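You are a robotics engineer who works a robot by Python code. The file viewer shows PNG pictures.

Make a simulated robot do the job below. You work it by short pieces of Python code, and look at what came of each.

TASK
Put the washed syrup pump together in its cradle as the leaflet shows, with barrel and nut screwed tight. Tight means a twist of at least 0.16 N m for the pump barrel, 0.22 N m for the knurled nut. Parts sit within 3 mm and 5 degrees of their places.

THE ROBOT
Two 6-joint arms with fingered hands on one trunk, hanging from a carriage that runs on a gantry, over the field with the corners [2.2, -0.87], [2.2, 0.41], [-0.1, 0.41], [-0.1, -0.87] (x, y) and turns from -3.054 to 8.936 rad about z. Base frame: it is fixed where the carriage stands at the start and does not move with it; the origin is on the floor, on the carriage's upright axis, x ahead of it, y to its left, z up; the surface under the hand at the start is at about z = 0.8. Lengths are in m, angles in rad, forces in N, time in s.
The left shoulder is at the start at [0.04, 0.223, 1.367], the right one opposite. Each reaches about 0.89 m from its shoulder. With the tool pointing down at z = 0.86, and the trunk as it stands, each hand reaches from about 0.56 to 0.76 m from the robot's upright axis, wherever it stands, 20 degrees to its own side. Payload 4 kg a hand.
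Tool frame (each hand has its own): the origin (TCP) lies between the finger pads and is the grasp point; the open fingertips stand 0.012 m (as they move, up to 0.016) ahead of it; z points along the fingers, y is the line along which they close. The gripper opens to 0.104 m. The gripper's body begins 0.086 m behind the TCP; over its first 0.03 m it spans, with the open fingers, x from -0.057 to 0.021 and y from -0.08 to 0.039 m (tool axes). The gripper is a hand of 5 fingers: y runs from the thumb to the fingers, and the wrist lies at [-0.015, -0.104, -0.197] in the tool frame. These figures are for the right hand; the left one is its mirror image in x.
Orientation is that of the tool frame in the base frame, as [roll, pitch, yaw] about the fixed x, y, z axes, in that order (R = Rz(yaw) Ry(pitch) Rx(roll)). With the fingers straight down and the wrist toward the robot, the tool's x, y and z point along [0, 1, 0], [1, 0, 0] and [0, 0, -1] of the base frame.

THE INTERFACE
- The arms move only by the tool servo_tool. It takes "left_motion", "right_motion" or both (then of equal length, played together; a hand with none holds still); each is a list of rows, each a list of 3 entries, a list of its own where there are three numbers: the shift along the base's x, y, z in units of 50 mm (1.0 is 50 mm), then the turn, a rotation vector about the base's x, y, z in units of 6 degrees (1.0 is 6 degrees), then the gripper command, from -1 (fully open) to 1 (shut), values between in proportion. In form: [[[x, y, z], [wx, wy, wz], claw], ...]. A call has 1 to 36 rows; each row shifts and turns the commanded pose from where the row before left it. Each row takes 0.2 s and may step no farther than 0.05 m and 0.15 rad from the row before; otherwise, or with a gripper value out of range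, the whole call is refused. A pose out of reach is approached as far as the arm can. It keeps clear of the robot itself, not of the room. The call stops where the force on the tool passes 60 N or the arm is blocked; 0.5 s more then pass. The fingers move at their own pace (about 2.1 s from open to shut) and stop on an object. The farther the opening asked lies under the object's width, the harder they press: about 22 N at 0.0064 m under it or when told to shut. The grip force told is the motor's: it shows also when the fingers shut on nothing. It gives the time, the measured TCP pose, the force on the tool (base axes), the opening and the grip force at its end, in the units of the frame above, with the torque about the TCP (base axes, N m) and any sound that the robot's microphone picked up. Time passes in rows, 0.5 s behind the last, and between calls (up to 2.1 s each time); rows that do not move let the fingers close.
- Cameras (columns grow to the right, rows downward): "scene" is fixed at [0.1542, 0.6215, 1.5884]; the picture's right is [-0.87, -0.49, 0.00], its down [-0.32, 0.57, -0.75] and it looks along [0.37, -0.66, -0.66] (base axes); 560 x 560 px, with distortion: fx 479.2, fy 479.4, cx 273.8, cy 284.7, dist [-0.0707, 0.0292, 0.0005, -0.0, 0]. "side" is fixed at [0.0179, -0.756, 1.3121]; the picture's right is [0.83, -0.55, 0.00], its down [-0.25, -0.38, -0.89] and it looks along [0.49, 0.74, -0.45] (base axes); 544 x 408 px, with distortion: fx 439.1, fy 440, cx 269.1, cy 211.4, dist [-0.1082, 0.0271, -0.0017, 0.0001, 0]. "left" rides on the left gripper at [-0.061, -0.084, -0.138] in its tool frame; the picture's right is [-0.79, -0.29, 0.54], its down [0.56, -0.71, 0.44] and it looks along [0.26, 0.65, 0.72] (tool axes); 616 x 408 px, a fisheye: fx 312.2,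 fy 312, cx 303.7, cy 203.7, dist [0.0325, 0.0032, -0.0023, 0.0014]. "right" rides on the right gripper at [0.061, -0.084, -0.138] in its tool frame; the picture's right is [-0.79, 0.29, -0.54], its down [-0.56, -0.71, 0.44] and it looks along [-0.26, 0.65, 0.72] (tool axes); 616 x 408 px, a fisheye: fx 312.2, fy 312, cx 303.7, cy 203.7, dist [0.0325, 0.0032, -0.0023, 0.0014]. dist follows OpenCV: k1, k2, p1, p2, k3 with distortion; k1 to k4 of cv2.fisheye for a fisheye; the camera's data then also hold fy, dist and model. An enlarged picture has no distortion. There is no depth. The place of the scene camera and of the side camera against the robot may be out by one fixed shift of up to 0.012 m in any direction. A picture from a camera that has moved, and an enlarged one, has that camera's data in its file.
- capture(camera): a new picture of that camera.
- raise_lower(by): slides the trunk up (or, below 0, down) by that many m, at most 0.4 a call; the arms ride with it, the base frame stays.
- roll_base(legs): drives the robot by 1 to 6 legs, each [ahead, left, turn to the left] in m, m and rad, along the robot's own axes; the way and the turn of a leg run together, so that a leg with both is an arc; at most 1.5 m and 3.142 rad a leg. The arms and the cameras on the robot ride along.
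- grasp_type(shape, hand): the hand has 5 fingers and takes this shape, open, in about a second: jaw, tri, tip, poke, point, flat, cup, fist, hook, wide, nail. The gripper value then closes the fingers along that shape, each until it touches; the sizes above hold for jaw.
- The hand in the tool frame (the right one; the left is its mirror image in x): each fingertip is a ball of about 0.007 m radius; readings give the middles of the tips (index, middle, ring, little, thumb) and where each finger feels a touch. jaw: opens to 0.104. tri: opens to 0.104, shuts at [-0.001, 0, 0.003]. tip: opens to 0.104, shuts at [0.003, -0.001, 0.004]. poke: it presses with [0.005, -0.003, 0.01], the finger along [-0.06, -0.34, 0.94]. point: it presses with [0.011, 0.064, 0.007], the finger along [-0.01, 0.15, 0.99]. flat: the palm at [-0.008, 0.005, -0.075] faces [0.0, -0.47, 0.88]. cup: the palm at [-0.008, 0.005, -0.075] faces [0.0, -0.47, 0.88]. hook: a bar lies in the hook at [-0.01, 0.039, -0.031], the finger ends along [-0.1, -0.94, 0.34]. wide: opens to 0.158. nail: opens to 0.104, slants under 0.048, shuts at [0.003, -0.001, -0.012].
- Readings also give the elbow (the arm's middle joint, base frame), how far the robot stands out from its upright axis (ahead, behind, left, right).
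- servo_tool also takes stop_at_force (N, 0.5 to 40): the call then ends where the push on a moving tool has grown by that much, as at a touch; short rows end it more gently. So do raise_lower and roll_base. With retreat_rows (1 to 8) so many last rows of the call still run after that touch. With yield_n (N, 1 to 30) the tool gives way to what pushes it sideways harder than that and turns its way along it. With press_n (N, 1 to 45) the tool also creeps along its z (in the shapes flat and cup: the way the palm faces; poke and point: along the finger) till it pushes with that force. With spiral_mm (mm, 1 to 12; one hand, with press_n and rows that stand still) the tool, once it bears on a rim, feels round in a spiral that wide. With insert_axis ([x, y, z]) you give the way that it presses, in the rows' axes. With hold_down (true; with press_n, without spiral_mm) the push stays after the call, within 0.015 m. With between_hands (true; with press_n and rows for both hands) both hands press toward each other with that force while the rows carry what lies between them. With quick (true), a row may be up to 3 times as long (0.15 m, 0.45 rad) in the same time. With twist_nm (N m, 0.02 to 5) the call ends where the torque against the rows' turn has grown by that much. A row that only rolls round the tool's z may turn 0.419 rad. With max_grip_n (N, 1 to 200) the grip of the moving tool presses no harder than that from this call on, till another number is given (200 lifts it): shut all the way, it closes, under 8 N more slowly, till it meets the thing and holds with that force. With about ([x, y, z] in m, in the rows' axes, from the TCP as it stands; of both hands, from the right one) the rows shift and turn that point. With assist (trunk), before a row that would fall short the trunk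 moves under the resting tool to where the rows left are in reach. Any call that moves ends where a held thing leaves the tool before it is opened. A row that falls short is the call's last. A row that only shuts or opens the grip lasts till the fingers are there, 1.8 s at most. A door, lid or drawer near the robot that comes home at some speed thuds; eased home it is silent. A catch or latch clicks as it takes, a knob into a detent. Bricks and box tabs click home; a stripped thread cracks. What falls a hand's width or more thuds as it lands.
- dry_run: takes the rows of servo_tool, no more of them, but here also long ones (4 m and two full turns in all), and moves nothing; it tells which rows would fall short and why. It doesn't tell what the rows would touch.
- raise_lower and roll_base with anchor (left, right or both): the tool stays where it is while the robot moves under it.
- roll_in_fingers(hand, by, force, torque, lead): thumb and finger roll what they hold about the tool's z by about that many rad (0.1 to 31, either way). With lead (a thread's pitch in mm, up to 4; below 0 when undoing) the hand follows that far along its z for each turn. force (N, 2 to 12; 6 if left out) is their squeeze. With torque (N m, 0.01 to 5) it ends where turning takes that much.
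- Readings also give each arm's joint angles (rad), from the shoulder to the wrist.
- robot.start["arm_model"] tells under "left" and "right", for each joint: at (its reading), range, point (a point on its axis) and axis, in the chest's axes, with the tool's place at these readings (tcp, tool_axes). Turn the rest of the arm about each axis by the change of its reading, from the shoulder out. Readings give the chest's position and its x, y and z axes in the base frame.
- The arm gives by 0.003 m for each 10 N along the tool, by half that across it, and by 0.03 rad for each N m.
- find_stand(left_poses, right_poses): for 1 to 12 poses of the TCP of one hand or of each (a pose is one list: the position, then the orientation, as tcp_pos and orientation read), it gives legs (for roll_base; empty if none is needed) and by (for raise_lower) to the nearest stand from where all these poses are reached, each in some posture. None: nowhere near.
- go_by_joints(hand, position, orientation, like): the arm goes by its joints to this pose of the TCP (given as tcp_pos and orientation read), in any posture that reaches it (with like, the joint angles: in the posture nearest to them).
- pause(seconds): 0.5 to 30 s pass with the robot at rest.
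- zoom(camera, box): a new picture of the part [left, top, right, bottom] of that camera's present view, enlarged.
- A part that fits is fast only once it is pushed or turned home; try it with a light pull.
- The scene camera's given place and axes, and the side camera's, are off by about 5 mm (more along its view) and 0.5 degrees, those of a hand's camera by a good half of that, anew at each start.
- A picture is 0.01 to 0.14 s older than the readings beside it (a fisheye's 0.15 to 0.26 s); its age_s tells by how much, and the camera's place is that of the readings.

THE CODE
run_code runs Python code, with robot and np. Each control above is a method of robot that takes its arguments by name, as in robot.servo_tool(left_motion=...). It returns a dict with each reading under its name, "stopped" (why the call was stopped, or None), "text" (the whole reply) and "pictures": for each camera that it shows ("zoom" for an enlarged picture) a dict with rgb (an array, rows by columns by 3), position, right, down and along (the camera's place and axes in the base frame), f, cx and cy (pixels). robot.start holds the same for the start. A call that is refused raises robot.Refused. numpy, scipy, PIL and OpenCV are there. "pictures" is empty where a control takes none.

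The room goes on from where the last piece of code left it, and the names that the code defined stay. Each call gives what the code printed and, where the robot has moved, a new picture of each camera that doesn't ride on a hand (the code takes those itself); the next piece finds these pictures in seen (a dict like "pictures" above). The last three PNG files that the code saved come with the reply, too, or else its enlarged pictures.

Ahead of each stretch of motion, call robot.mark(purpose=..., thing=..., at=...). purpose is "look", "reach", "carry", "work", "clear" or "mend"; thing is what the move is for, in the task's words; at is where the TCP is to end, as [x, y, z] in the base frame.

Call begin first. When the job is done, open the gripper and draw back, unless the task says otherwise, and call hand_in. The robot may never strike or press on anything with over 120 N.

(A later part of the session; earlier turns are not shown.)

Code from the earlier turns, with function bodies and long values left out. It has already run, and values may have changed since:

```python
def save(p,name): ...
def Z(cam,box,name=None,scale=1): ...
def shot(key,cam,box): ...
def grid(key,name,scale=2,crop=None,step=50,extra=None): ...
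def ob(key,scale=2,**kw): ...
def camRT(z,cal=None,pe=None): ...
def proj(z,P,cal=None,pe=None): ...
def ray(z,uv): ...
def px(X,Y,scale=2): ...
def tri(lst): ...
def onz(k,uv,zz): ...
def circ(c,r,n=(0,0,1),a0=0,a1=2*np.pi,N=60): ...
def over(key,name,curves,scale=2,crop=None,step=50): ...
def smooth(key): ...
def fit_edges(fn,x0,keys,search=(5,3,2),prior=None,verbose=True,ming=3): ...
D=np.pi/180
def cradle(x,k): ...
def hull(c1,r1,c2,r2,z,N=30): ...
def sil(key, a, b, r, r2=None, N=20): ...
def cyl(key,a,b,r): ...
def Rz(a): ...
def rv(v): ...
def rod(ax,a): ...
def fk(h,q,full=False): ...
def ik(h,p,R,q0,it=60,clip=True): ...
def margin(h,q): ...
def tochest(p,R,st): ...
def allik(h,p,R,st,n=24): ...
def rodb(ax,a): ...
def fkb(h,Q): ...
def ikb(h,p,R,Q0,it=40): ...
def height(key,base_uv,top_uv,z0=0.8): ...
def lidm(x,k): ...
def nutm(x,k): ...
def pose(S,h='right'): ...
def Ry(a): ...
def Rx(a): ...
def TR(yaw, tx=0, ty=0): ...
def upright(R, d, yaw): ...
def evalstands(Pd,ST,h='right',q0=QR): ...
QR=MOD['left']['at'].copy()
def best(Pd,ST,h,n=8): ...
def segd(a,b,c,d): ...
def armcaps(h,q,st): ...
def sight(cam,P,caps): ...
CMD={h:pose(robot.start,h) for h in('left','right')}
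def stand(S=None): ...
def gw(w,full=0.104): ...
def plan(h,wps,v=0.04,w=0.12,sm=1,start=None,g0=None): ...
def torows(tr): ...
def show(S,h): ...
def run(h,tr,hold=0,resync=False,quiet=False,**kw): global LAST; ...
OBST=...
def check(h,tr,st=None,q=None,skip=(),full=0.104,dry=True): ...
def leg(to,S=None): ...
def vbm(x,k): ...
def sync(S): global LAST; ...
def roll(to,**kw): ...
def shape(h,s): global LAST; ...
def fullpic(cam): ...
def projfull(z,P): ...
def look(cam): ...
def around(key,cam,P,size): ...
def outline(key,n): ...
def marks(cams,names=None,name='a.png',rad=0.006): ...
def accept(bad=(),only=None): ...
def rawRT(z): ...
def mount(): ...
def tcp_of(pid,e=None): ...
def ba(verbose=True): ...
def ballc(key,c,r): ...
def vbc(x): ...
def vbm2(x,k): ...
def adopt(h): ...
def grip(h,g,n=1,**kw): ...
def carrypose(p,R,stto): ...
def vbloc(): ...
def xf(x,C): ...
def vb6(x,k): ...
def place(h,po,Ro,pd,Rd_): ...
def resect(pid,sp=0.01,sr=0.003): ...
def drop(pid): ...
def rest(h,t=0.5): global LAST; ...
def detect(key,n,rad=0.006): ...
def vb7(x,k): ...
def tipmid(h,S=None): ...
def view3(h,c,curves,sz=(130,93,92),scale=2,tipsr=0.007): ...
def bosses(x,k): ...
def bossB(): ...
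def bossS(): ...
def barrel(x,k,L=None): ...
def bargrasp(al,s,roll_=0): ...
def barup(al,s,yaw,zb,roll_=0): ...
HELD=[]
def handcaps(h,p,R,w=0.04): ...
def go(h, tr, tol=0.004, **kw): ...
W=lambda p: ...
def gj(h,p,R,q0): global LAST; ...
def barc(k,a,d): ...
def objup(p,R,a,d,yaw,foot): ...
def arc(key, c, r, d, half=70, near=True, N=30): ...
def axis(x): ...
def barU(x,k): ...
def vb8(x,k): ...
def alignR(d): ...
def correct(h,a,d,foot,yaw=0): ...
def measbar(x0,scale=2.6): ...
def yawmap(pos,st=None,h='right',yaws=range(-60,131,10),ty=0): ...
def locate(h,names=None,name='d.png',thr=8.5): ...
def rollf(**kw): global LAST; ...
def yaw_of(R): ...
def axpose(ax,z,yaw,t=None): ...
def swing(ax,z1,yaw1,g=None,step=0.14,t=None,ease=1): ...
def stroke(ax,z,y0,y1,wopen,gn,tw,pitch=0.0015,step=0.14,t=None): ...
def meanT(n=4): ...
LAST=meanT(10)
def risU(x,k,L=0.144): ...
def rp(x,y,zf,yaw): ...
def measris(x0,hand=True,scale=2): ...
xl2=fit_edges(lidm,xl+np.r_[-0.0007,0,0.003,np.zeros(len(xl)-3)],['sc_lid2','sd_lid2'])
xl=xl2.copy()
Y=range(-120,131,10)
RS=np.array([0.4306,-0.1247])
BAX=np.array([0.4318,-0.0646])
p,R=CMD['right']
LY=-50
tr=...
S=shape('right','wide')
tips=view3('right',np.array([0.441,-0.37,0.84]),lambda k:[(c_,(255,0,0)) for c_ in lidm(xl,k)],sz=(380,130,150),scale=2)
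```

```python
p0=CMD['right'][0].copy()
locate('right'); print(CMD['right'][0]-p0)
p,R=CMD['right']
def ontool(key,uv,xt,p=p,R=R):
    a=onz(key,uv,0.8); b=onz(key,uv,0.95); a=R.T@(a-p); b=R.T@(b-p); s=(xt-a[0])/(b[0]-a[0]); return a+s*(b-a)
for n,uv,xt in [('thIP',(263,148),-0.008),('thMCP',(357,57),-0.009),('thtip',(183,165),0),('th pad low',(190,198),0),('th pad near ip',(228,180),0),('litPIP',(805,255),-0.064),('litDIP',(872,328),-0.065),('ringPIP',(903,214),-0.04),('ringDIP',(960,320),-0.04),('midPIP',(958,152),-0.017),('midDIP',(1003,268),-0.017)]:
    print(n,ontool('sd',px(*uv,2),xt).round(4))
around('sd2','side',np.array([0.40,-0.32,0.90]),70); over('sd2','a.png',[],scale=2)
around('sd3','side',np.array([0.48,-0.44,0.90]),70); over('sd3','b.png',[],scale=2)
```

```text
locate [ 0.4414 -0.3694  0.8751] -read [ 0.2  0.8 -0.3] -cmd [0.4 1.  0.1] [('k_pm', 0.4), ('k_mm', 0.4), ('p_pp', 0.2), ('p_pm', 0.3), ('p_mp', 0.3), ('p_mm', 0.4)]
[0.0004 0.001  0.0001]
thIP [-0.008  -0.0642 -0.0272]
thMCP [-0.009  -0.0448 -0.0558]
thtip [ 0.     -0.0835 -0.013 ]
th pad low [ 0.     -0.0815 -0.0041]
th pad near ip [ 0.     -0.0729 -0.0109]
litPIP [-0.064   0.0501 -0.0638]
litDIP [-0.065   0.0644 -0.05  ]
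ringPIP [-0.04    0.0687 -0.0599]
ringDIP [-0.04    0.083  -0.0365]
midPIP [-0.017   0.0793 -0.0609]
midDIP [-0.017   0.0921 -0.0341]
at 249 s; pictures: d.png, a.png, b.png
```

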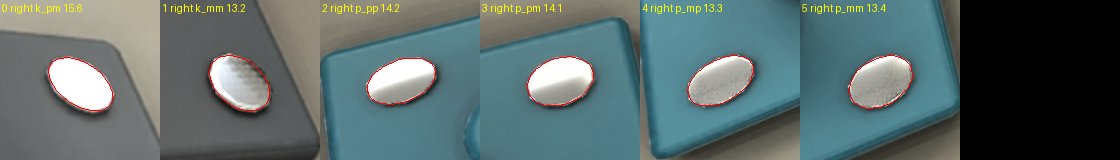

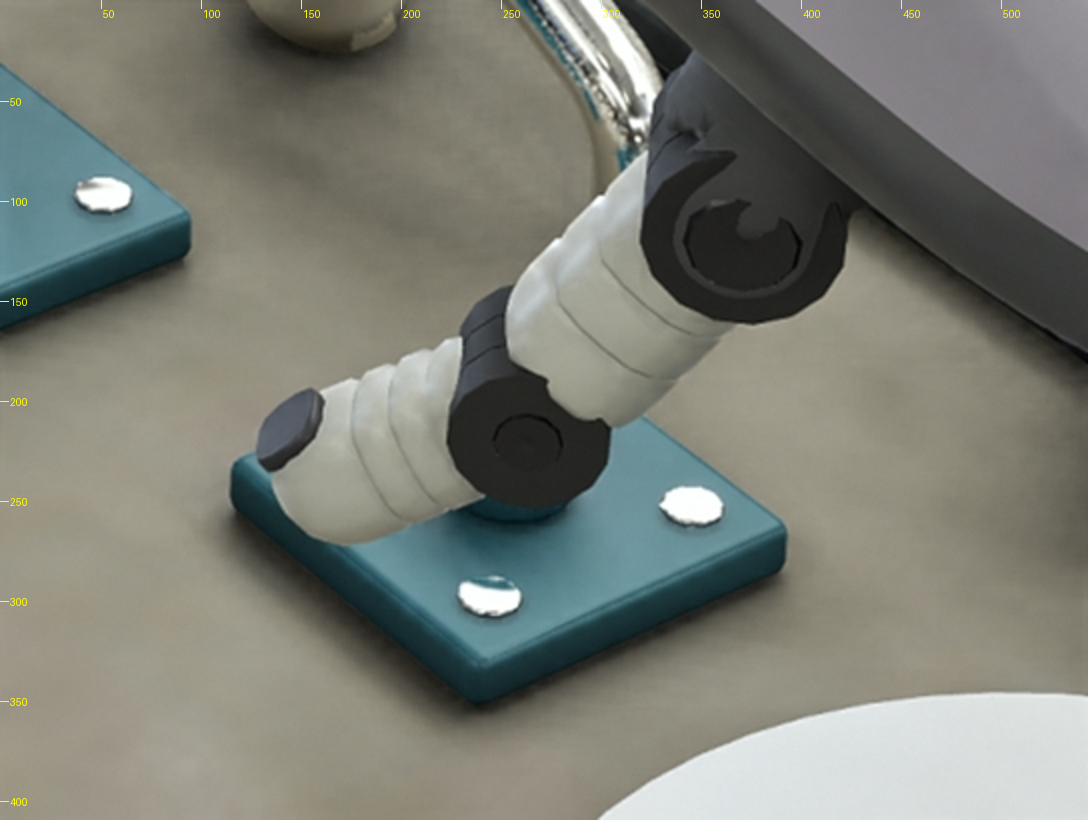

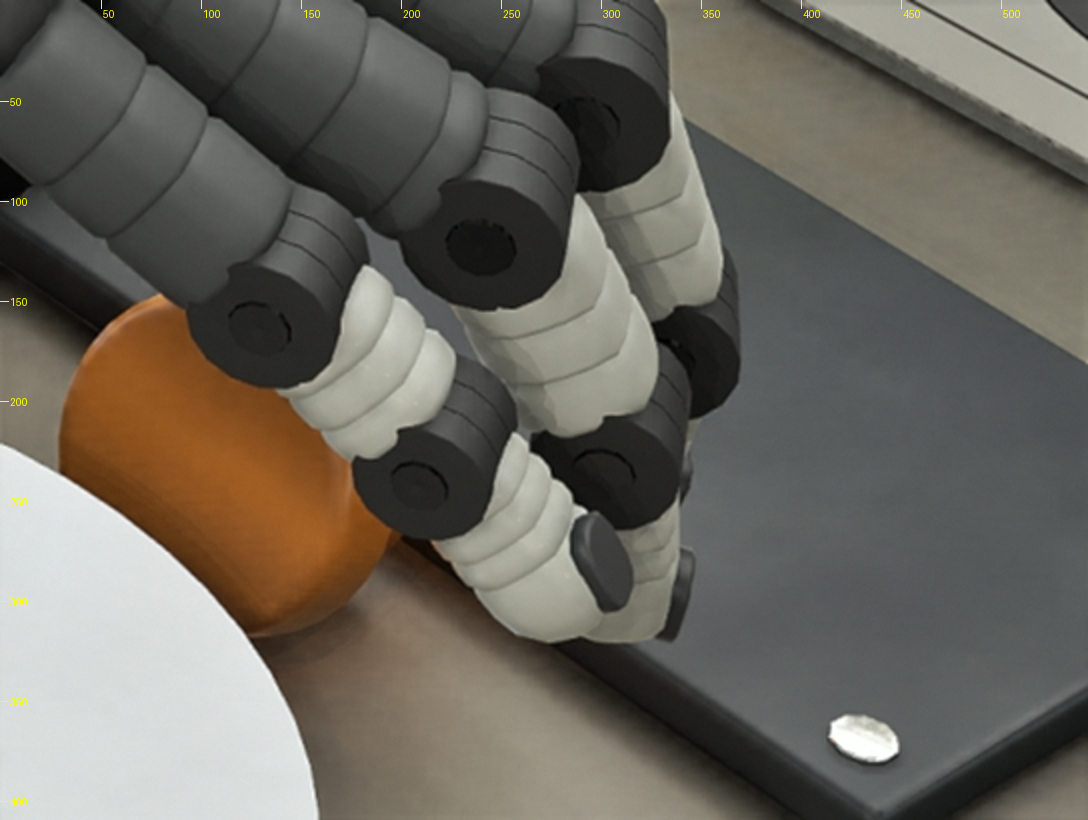

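```python
p,R=CMD['right']
tr=plan('right',[((0.4411,-0.3704,0.845),TR(LY),gw(0.139,0.158),0.015)],sm=1)
S=go('right',tr); rest('right')
print(LAST['right_fingertips'],LAST['right_width'])
look('right'); look('side'); look('scene')
locate('right')
p,R=CMD['right']; tips=p+np.array(LAST['right_fingertips'])@R.T
around('sd2','side',tips[4]+[0.01,-0.01,0.015],70); over('sd2','a.png',[(ballc('sd2',tips[4],0.007),(0,255,255))],scale=2)
around('sd3','side',tips[2]+[0,0,0.015],70); over('sd3','b.png',[(ballc('sd3',t,0.007),(0,255,255)) for t in tips[:4]],scale=2)
around('h','right',np.array([0.43,-0.35,0.85]),300); over('h','c.png',[(ballc('h',t,0.007),(0,255,255)) for t in tips]+[(circ([0.4411,-0.3704,0.8224],0.03),(255,0,0))],scale=2)
```

```text
t=250.5 right p [ 0.4405 -0.3703  0.8432] err mm [-0.6  0.1 -1.8] deg [-0.14  0.03  0.16] F [0.4, -0.2, 0.5] T [0.0, 0.02, -0.02] w 0.1411 ff 0.0 stopped None
    ["right joints allow a turn about the tool's z of: [1.047, -0.873]"]
t=251.0 right p [ 0.4405 -0.3702  0.8432] err mm [-0.6  0.2 -1.8] deg [-0.23 -0.04  0.05] F [-0.2, 0.1, 0.0] T [0.0, -0.02, 0.0] w 0.1387 ff 0.0 stopped None
    ['right_mean force: [0.15, 0.07, -0.19]']
[[0.013, 0.0744, -0.0085], [-0.0097, 0.077, -0.0076], [-0.0326, 0.076, -0.0104], [-0.0573, 0.0699, -0.0296], [0.0002, -0.0784, -0.0093]] 0.1387
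locate [ 0.4416 -0.3711  0.8441] -read [ 1.1 -0.9  0.9] -cmd [ 0.5 -0.7 -0.9] [('k_pm', 0.3), ('k_mm', 0.7), ('p_pm', 0.4), ('p_mp', 0.2), ('p_mm', 0.2)]
at 251 s; pictures: scene, side, a.png, b.png, c.png
```

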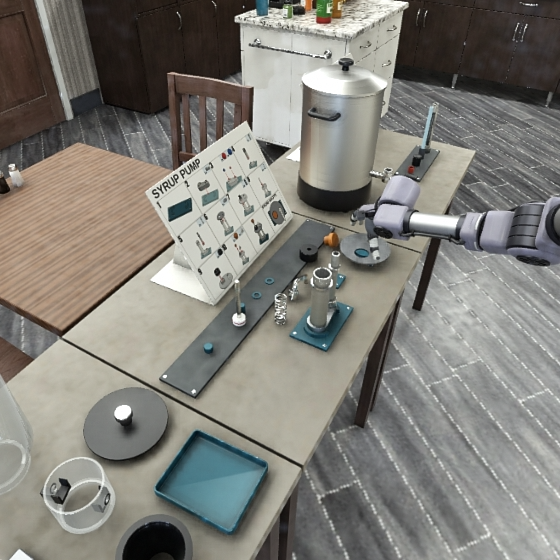

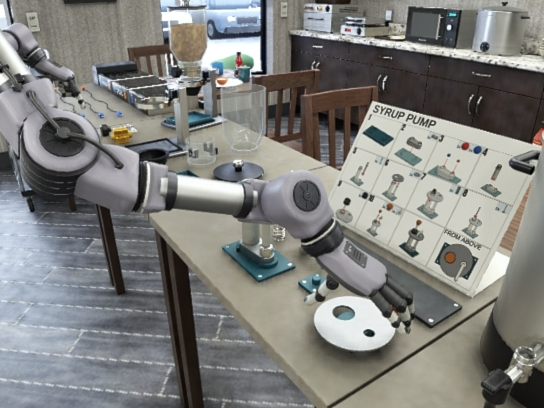

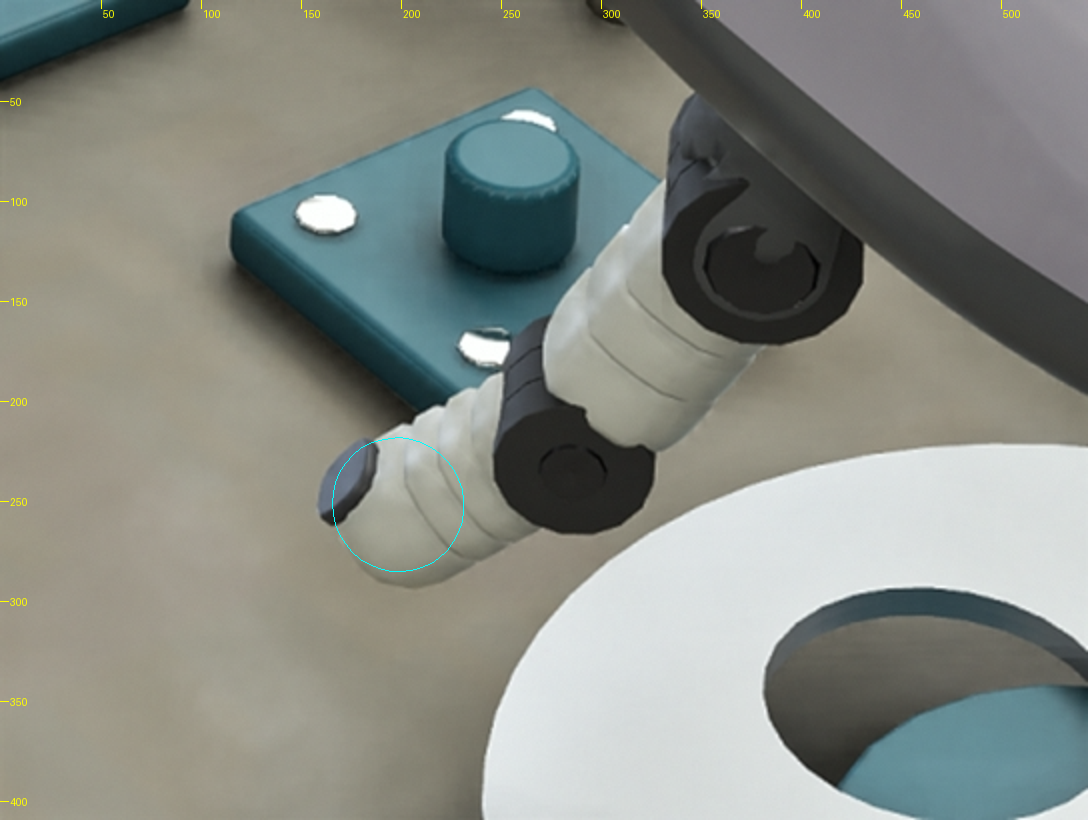

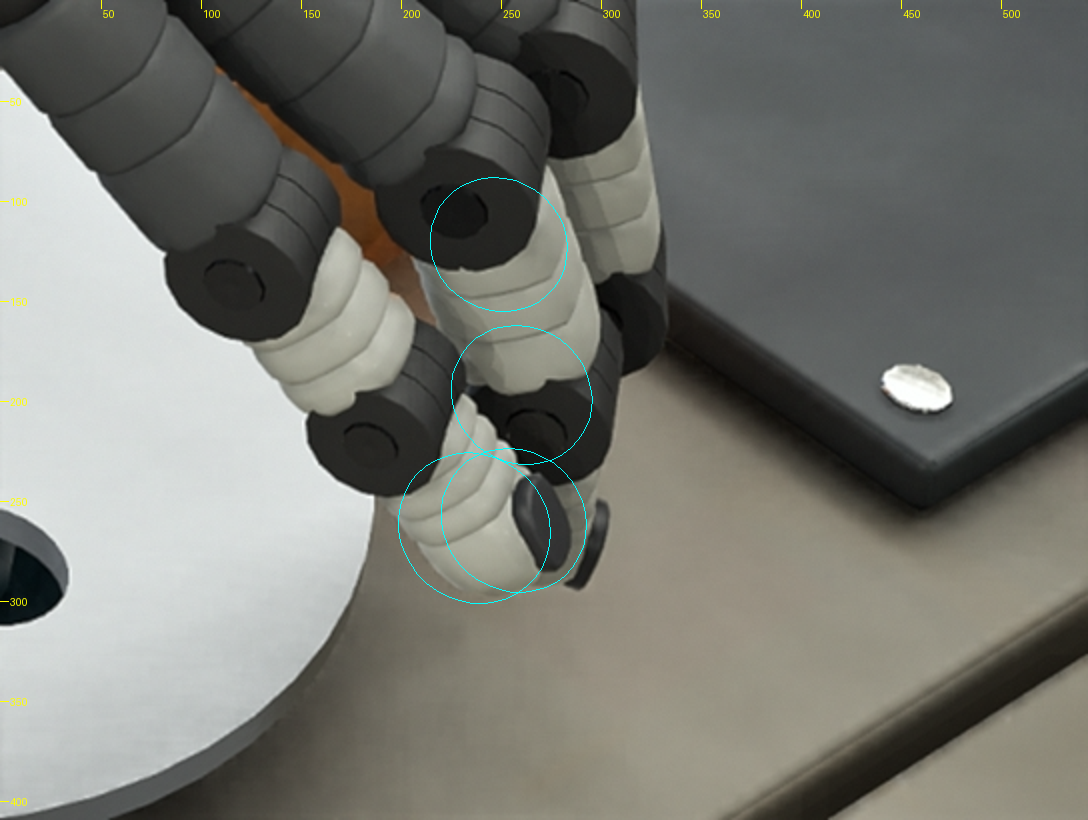

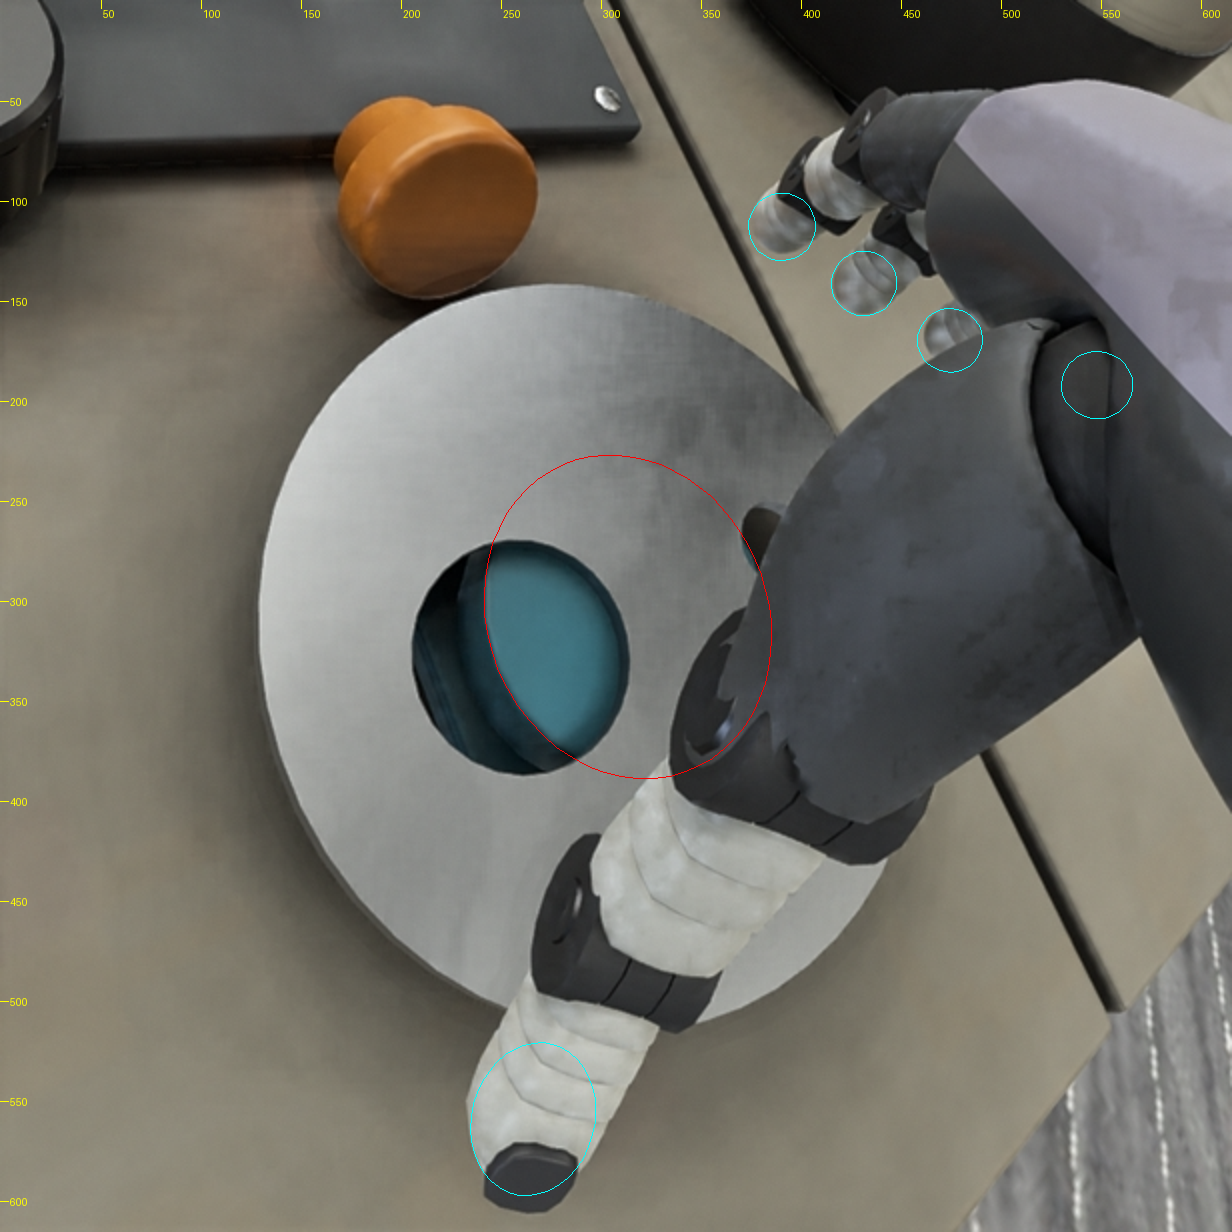

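```python
C=xl[:3].copy(); yh=np.array([np.cos(LY*D),np.sin(LY*D),0]); E=C-0.0661*yh
RL=TR(LY,-1.7)
p1=E-RL@np.array([-0.005,-0.059,-0.014]); p2=E-RL@np.array([-0.005,-0.0535,-0.0245])
print(p1,p2,CMD['right'][0])
robot.mark(purpose='reach',thing='lid',at=list(p2))
tr=plan('right',[(p1+[0,0,0.018],RL,-1.0,0.007),(p1,RL,-1.0,0.006),(p2,RL,-1.0,0.004)],sm=1)
check('right',tr,full=0.158,dry=False)
S=go('right',tr,stop_at_force=4); rest('right')
print(LAST['right_fingertips'],LAST.get('right_touch'))
look('right'); locate('right')
tips=view3('right',C,lambda k:[(c_,(255,0,0)) for c_ in lidm(xl,k)],sz=(380,110,130),scale=2)
print(tips); p,R=CMD['right']; print(R.T@(E-p))
```

```text
[ 0.4406 -0.362   0.8141] [ 0.4373 -0.358   0.8035] [ 0.4416 -0.3711  0.8441]
rows 10 margin 0.90 sv 0.074 ikerr 0.0000 dq 0.03 q [ 0.08  0.69  0.    0.94  0.15 -0.69  1.01] {'table': (0.023, 'lit', 10)}
t=253.6 right p [ 0.4374 -0.358   0.8032] err mm [ 0.1  0.  -0.3] deg [ 0.33  0.05 -0.12] F [0.6, 0.2, 0.1] T [0.0, 0.05, 0.0] w 0.1571 ff 0.2 stopped None
    ["right joints allow a turn about the tool's z of: [0.873, -0.524]"]
t=254.1 right p [ 0.4375 -0.3582  0.8034] err mm [ 0.2 -0.2 -0.1] deg [ 0.33  0.05 -0.12] F [-0.5, -0.9, -0.7] T [0.0, 0.0, 0.0] w 0.1571 ff 0.1 stopped None
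    ['right_mean force: [-0.19, -0.09, -0.31]']
[[0.0137, 0.0849, -0.0172], [-0.0101, 0.086, -0.0163], [-0.0342, 0.0858, -0.019], [-0.0598, 0.0764, -0.0389], [-0.0003, -0.0848, -0.0149]] None
locate [ 0.4374 -0.3574  0.8036] -read [-0.1  0.8  0.2] -cmd [0.1 0.6 0.1] [('k_pm', 0.3), ('k_mm', 0.9), ('p_pm', 0.4), ('p_mp', 0.2), ('p_mm', 0.3)]
[[ 0.502  -0.4135  0.823 ]
 [ 0.4845 -0.4296  0.822 ]
 [ 0.4658 -0.4449  0.8247]
 [ 0.4398 -0.4537  0.8443]
 [ 0.3826 -0.2923  0.8164]]
[-0.0056 -0.0532 -0.0241]
at 254 s; pictures: scene, side, a.png, b.png, c.png
```

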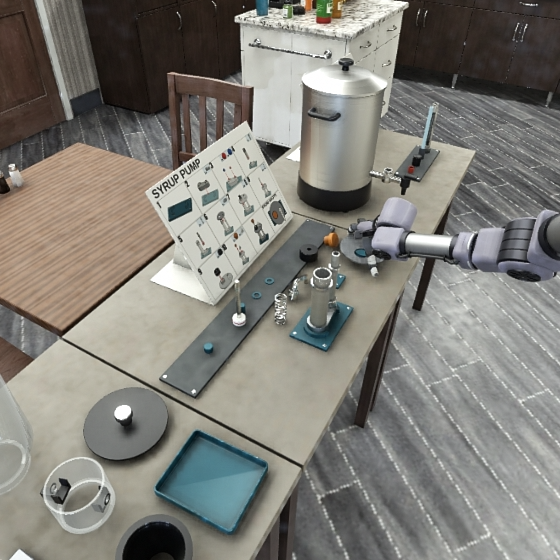

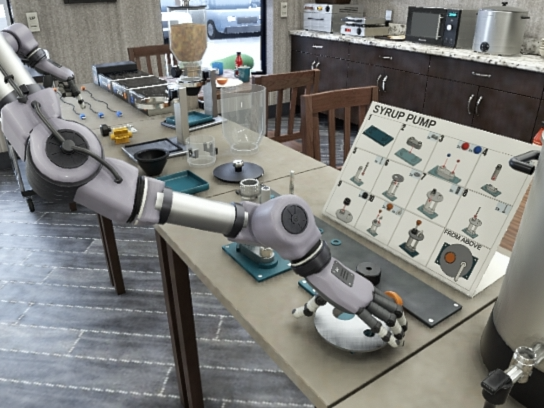

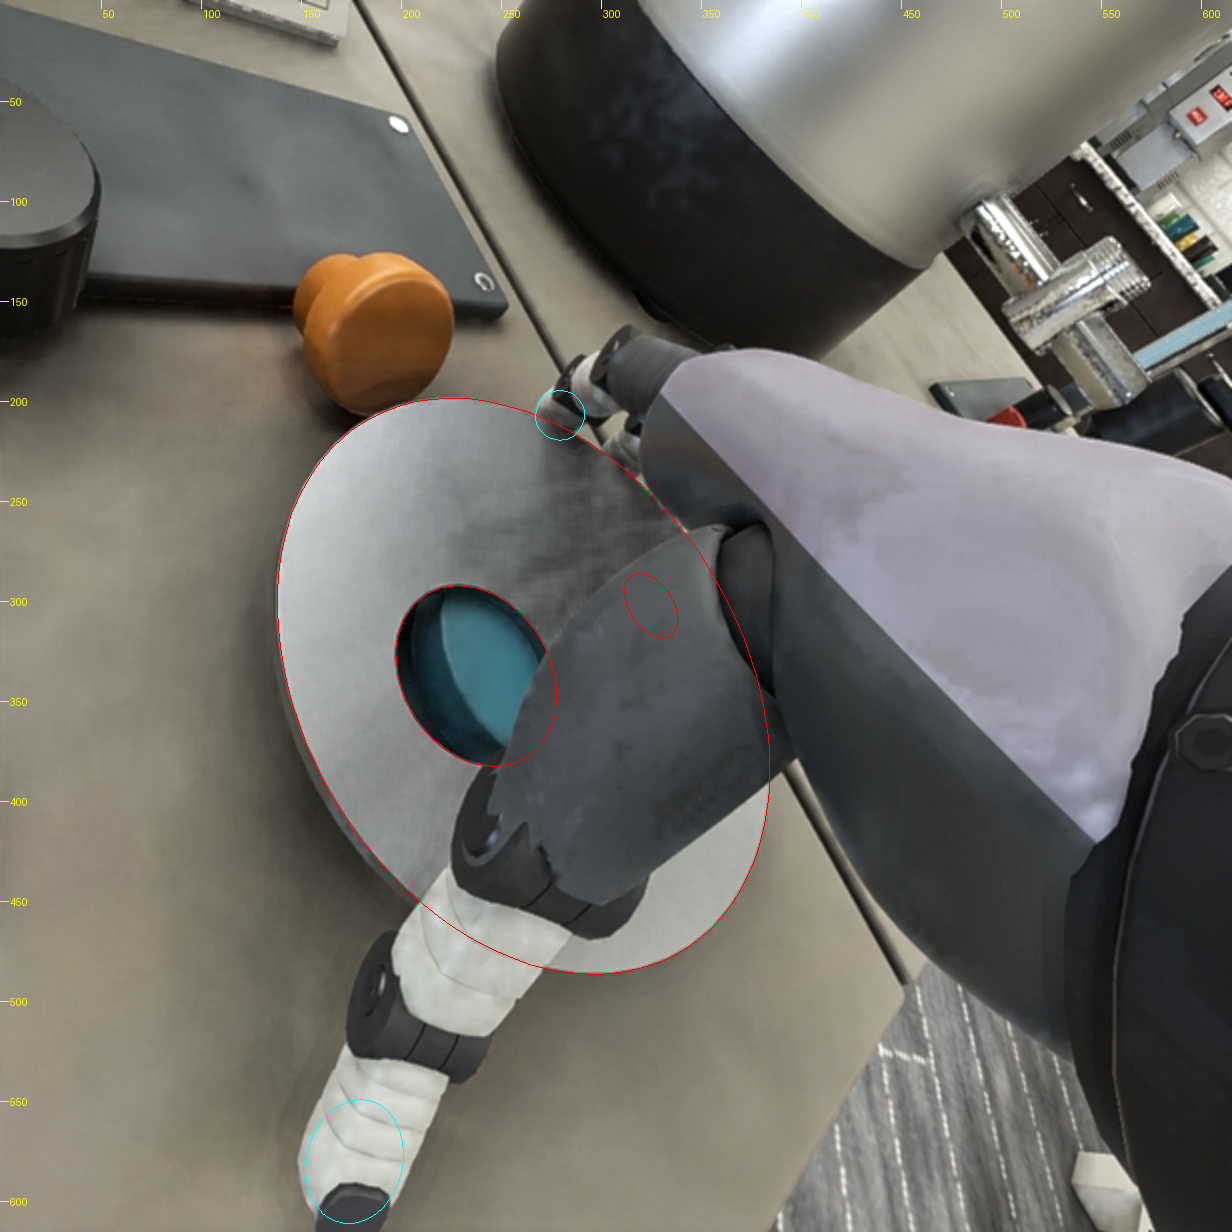

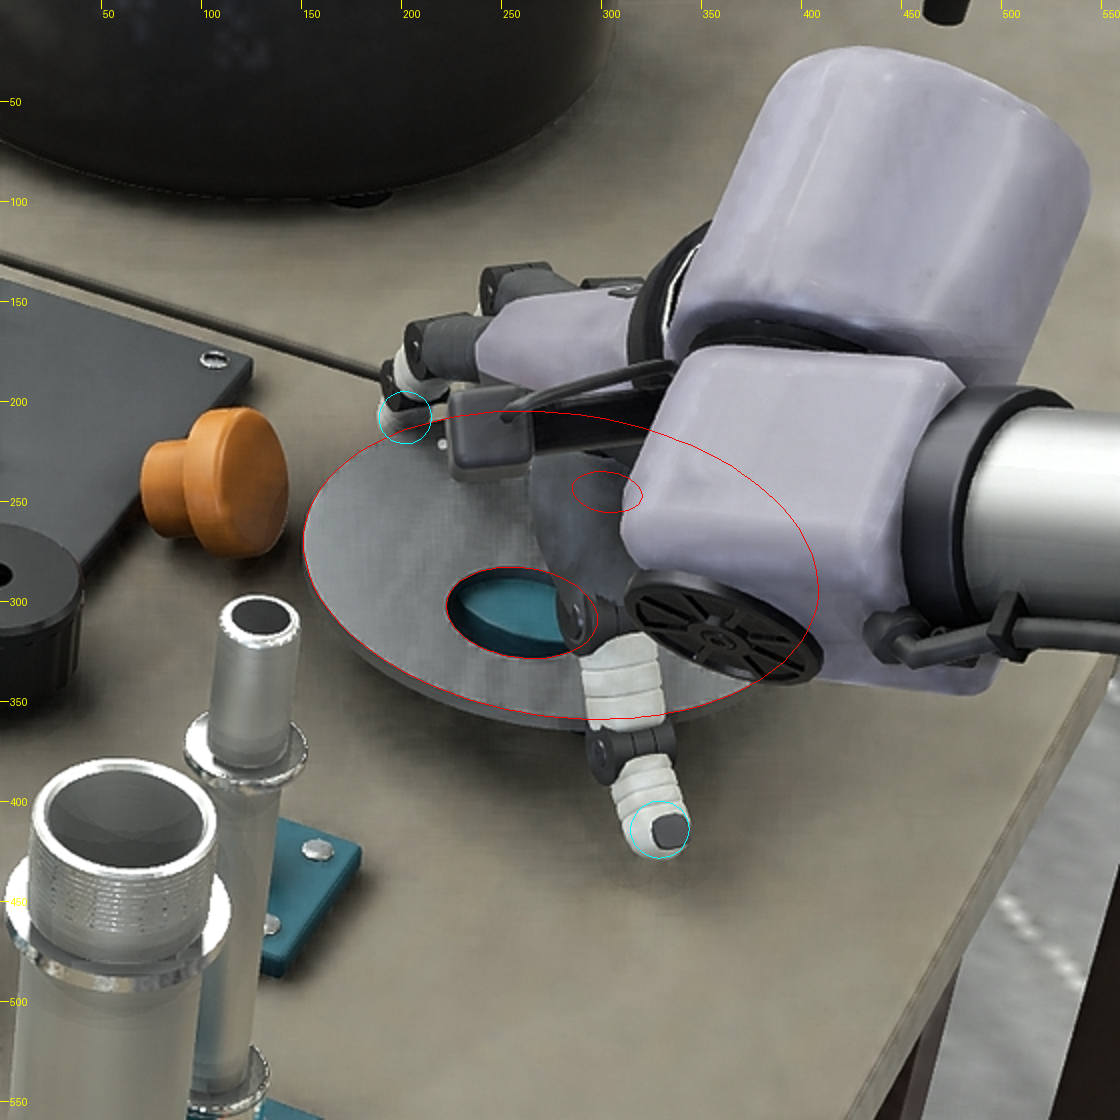

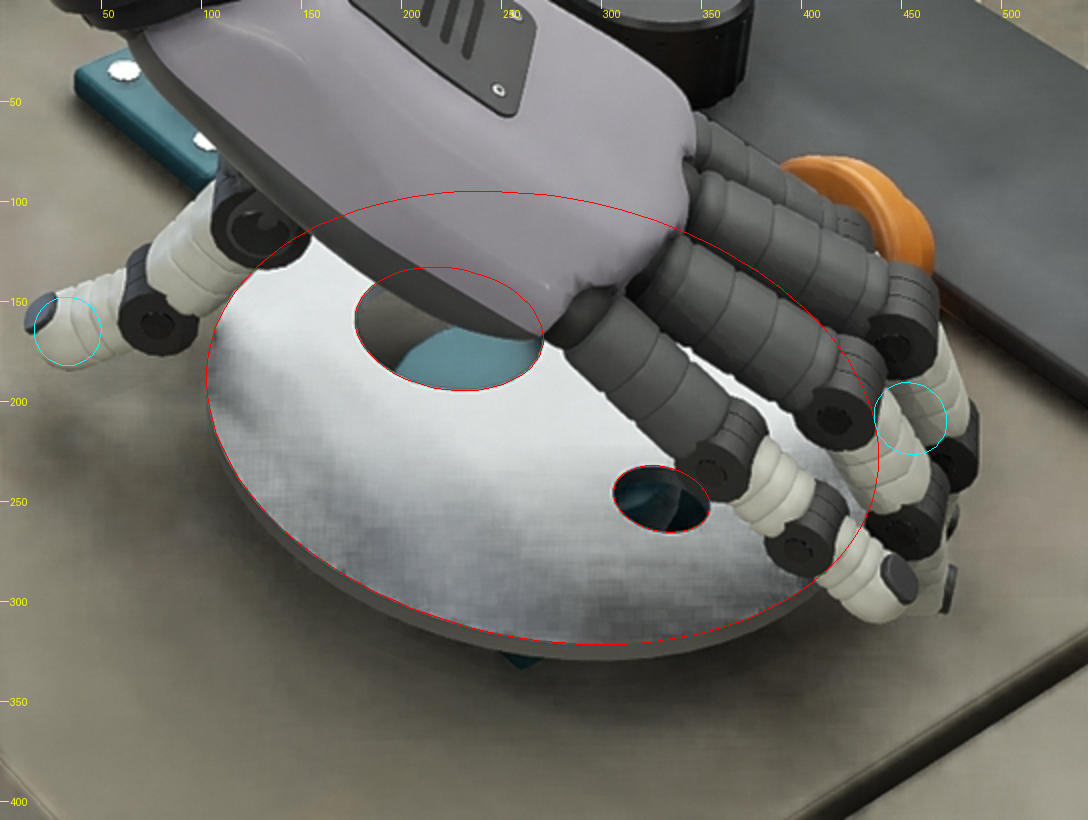

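```python
p,R=CMD['right']
q=p+[0,0,-0.002]
S=go('right',[(p,R,-1.0),(q,R,-1.0),(q,R,-1.0),(q,R,1.0)],max_grip_n=14)
rest('right')
print(LAST['right_fingertips'],LAST.get('right_touch'))
look('right'); locate('right')
def lidU(x,k):
    c,n=axis(x); ey=np.array([-np.sin(x[5]),np.cos(x[5]),0]); ey=ey-n*(ey@n); ey/=np.linalg.norm(ey)
    return [circn(c,0.0661,n,120),circn(c+0.0261*ey,0.0191,n,48),circn(c-0.034*ey,0.0091,n,24)]
def circn(c,r,n,N):
    a=np.cross([0,1,0],n); a/=np.linalg.norm(a); b=np.cross(n,a); t=np.linspace(0,2*np.pi,N)
    return c+r*(np.cos(t)[:,None]*a+np.sin(t)[:,None]*b)
xL=np.r_[C,0,0,0]
tips=view3('right',C,lambda k:[(c_,(255,0,0)) for c_ in lidU(xL,k)],sz=(380,110,130),scale=2)
xL=fit_edges(lidU,xL,['sc','sd','h'],search=(8,5,3,2))
print(tips)
```

```text
t=255.4 right p [ 0.4381 -0.3582  0.8034] err mm [ 0.7 -0.8  1.8] deg [-0.23 -0.05 -0.03] F [0.3, -0.7, 2.4] T [0.04, -0.02, -0.02] w 0.1474 ff 14.3 stopped None
    ["right joints allow a turn about the tool's z of: [0.873, -0.524]", 'right_mean force: [0.35, -0.39, 1.11]', 'right_touch: [[0.0127, 0.0736, -0.0212], [-0.0099, 0.0762, -0.0177], [-0.0311, 0.0712, -0.0204], -, [0.0023, -0.0558, -0.0243]]']
t=255.9 right p [ 0.4375 -0.359   0.804 ] err mm [ 0.1 -1.6  2.4] deg [-0.11 -0.02  0.03] F [-0.2, 1.2, 4.6] T [0.07, 0.0, 0.02] w 0.1427 ff 13.5 stopped None
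    ['right_mean force: [0.04, 0.46, 4.51]', 'right_touch: [[0.0129, 0.0731, -0.0208], [-0.0094, 0.0763, -0.0161], [-0.0305, 0.0709, -0.0195], -, [0.0011, -0.055, -0.0226]]']
[[0.0128, 0.0799, -0.0122], [-0.01, 0.0791, -0.0098], [-0.0332, 0.0772, -0.0117], [-0.0577, 0.0664, -0.0268], [-0.0003, -0.08, -0.0111]] [[0.0129, 0.0731, -0.0208], [-0.0094, 0.0763, -0.0161], [-0.0305, 0.0709, -0.0195], None, [0.0011, -0.055, -0.0226]]
locate [ 0.4383 -0.358   0.8043] -read [0.8 1.  0.3] -cmd [ 0.9 -0.6  2.6] [('k_pm', 0.2), ('k_mm', 0.6), ('p_pm', 0.3), ('p_mp', 0.1), ('p_mm', 0.3)]
fit [ 0.4409 -0.3699  0.8265 -0.0022  0.0065 -0.0001] med res 0.25 408
[[ 0.4991 -0.4109  0.8186]
 [ 0.4812 -0.4249  0.8161]
 [ 0.4621 -0.4383  0.8179]
 [ 0.4361 -0.4455  0.8327]
 [ 0.3866 -0.2966  0.8133]]
at 256 s; pictures: scene, side, a.png, b.png, c.png
```

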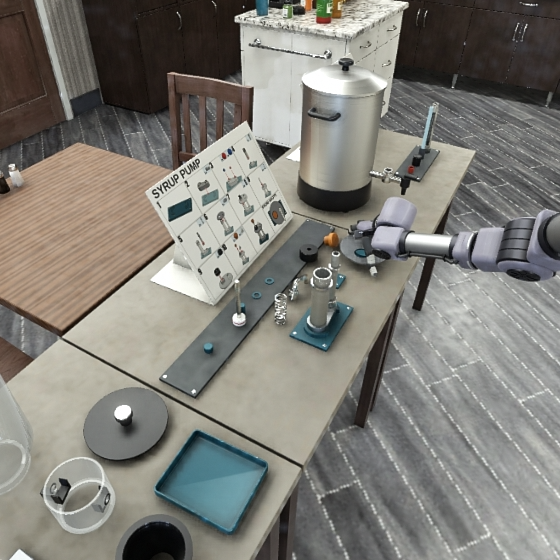

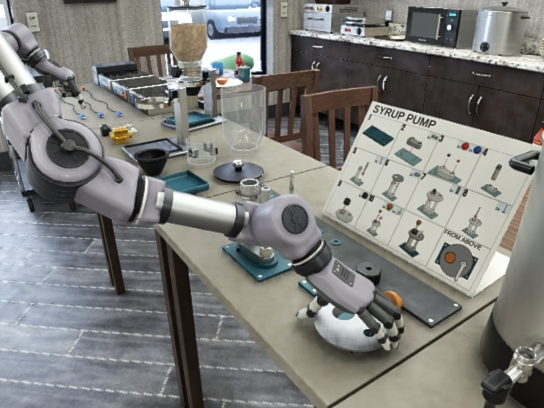

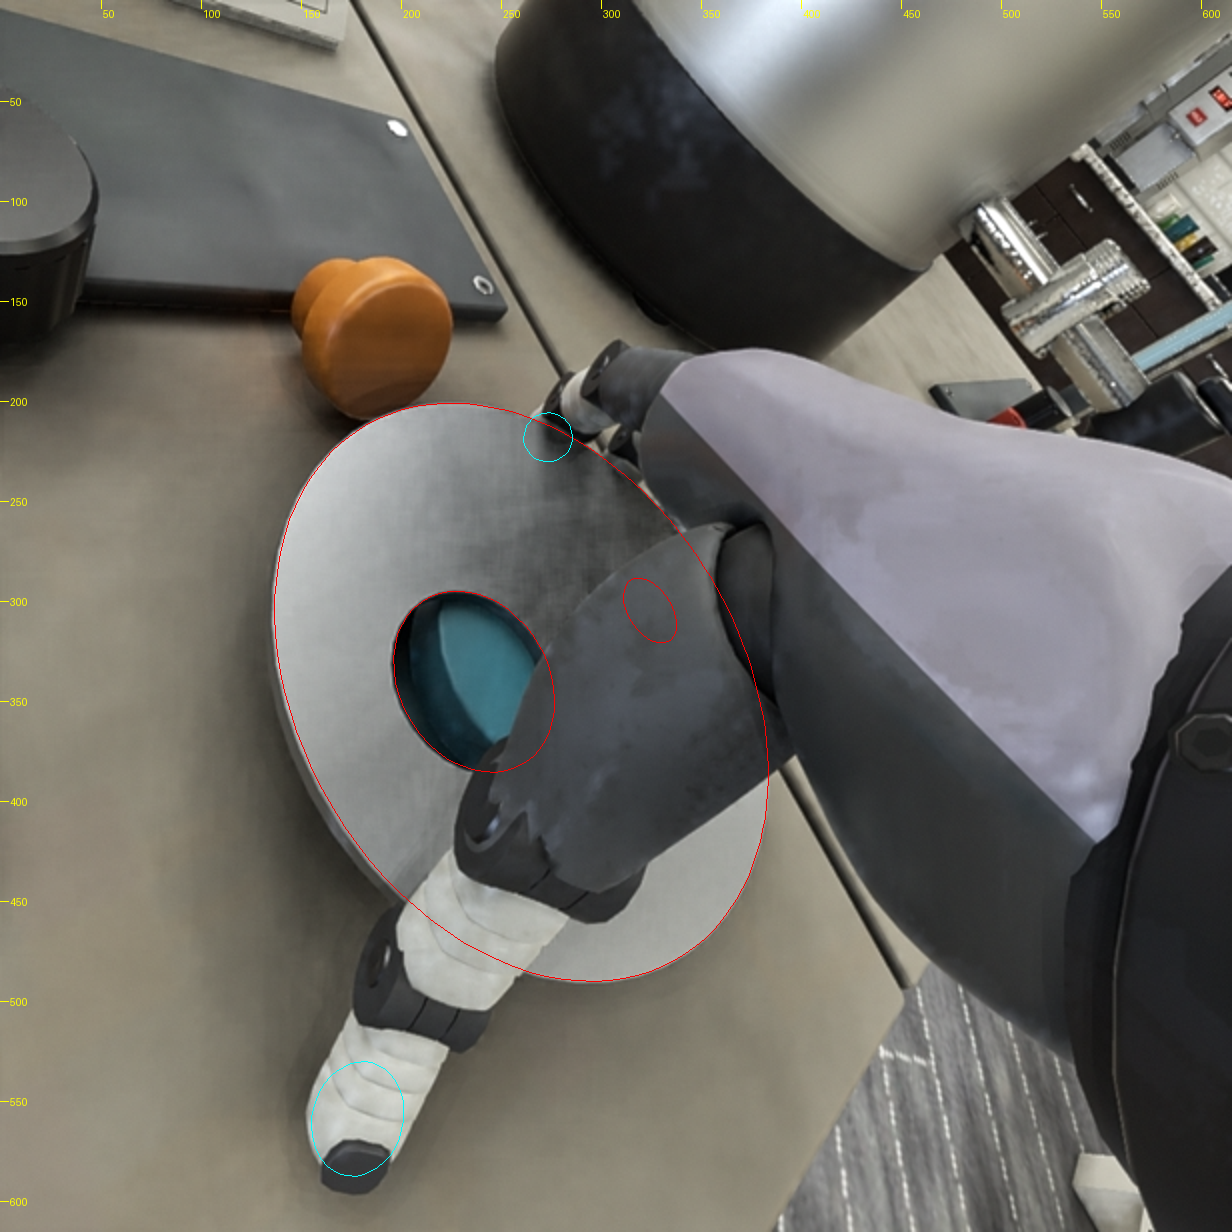

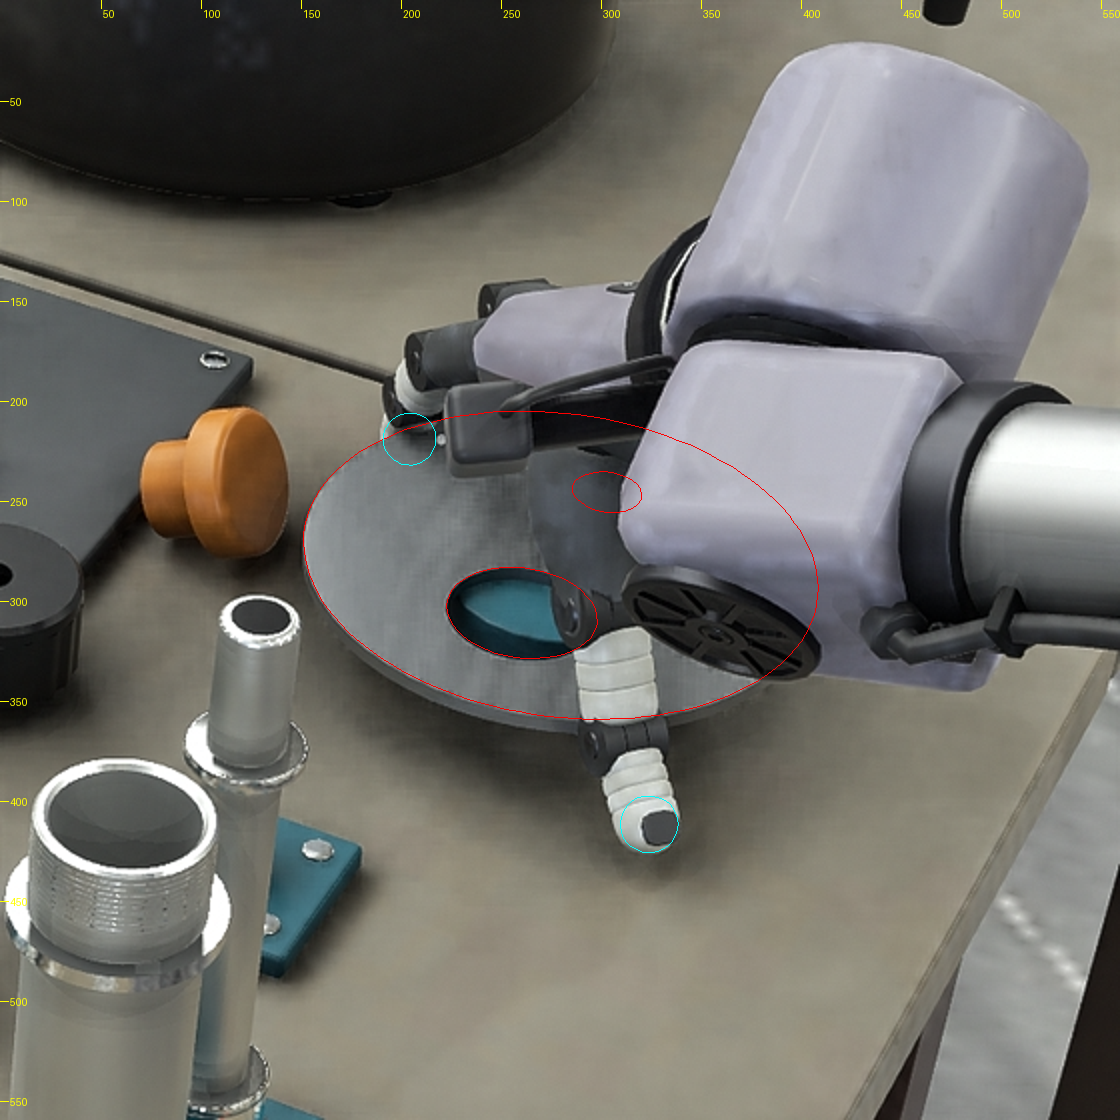

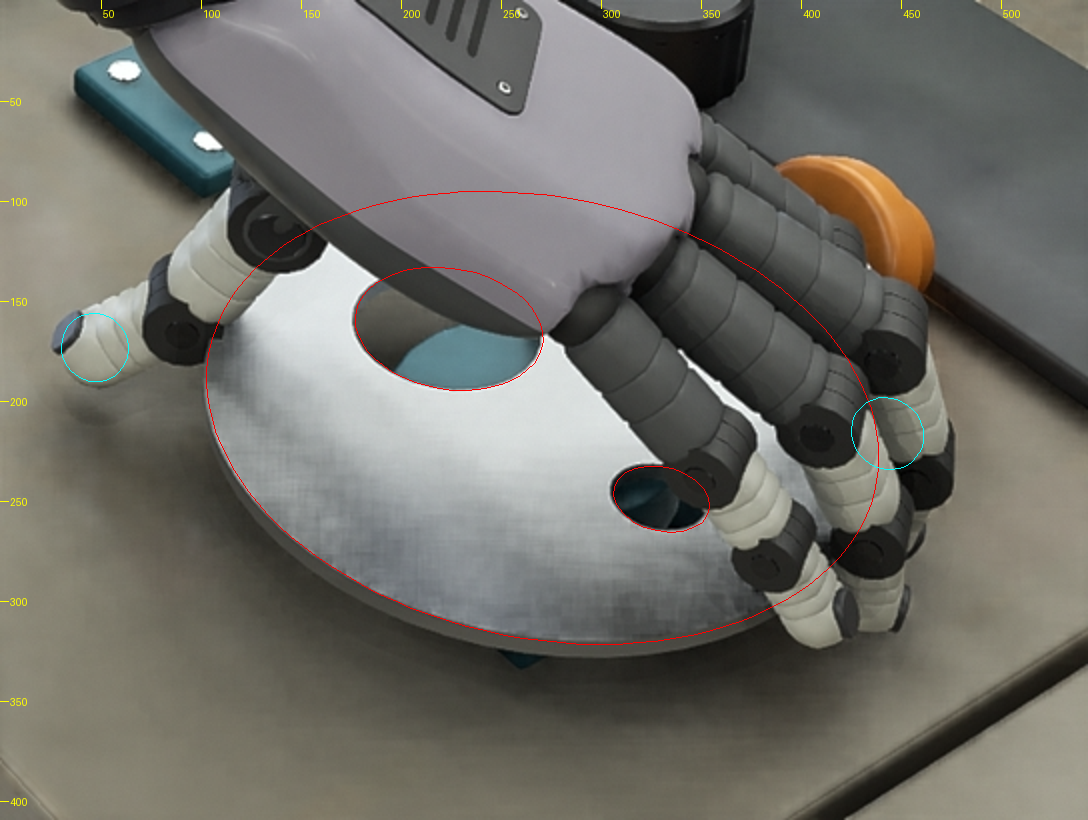

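```python
p,R=CMD['right']
robot.mark(purpose='carry',thing='lid',at=[0.428,-0.078,0.925])
S=go('right',[(p,R,1.0),(p+[0,0,0.002],R,1.0),(p+[0,0,0.005],R,1.0),(p+[0,0,0.008],R,1.0)])
print(S['right_fingertips'])
rest('right',0.5)
def measlid(x0,png=False,search=(8,5,3,2),hand=True):
    look('right'); look('scene'); look('side'); c=x0[:3]
    around('sc','scene',c,110); around('sd','side',c,140); ks=['sc','sd']
    if hand: around('h','right',c,380); ks.append('h')
    x=fit_edges(lidU,x0,ks,search=search)
    if png:
        for k,n in zip(ks,'abc'): over(k,n+'.png',[(c_,(255,0,0)) for c_ in lidU(x,k)],scale=2)
    return x
locate('right'); p,R=CMD['right']
xL1=measlid(np.r_[xL[:2],xL[2]+p[2]-0.8043,xL[3:]],png=True)
print('in tool',R.T@(xL1[:3]-p), R.T@axis(xL1)[1])
```

```text
t=257.0 right p [ 0.4389 -0.3586  0.8119] err mm [ 0.6 -0.6 -0.4] deg [0.08 0.05 0.04] F [0.7, 0.0, 5.9] T [0.07, 0.02, -0.03] w 0.1409 ff 13.6 stopped None
    ["right joints allow a turn about the tool's z of: [0.873, -0.524]", 'right_touch: [[0.0116, 0.0704, -0.0183], [-0.0106, 0.0718, -0.0174], -, -, [0.0009, -0.0578, -0.0116]]']
[[0.0132, 0.0756, -0.009], [-0.0103, 0.0749, -0.0081], [-0.0327, 0.0734, -0.01], [-0.0577, 0.0664, -0.0268], [0.0009, -0.0714, -0.0049]]
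t=257.5 right p [ 0.4389 -0.3586  0.8121] err mm [ 0.6 -0.6 -0.2] deg [0.11 0.01 0.04] F [-0.2, 0.4, 5.4] T [0.05, 0.04, 0.0] w 0.1389 ff 13.7 stopped None
    ['right_mean force: [0.45, -0.03, 5.91]', 'right_touch: [[0.0117, 0.0689, -0.0193], [-0.0091, 0.0727, -0.016], -, -, [0.0001, -0.0574, -0.0104]]']
locate [ 0.4389 -0.358   0.8127] -read [-0.   0.6  0.6] -cmd [0.6 0.1 0.4] [('k_pm', 0.1), ('k_mm', 0.4), ('p_pp', 0.2), ('p_pm', 0.5), ('p_mp', 0.1), ('p_mm', 0.4)]
fit [ 0.44   -0.3703  0.8337  0.0114 -0.0058  0.0948] med res 0.73 275
in tool [-0.007   0.0107 -0.0207] [ 0.0075  0.036  -0.9993]
at 257 s; pictures: scene, side, a.png, b.png, c.png
```

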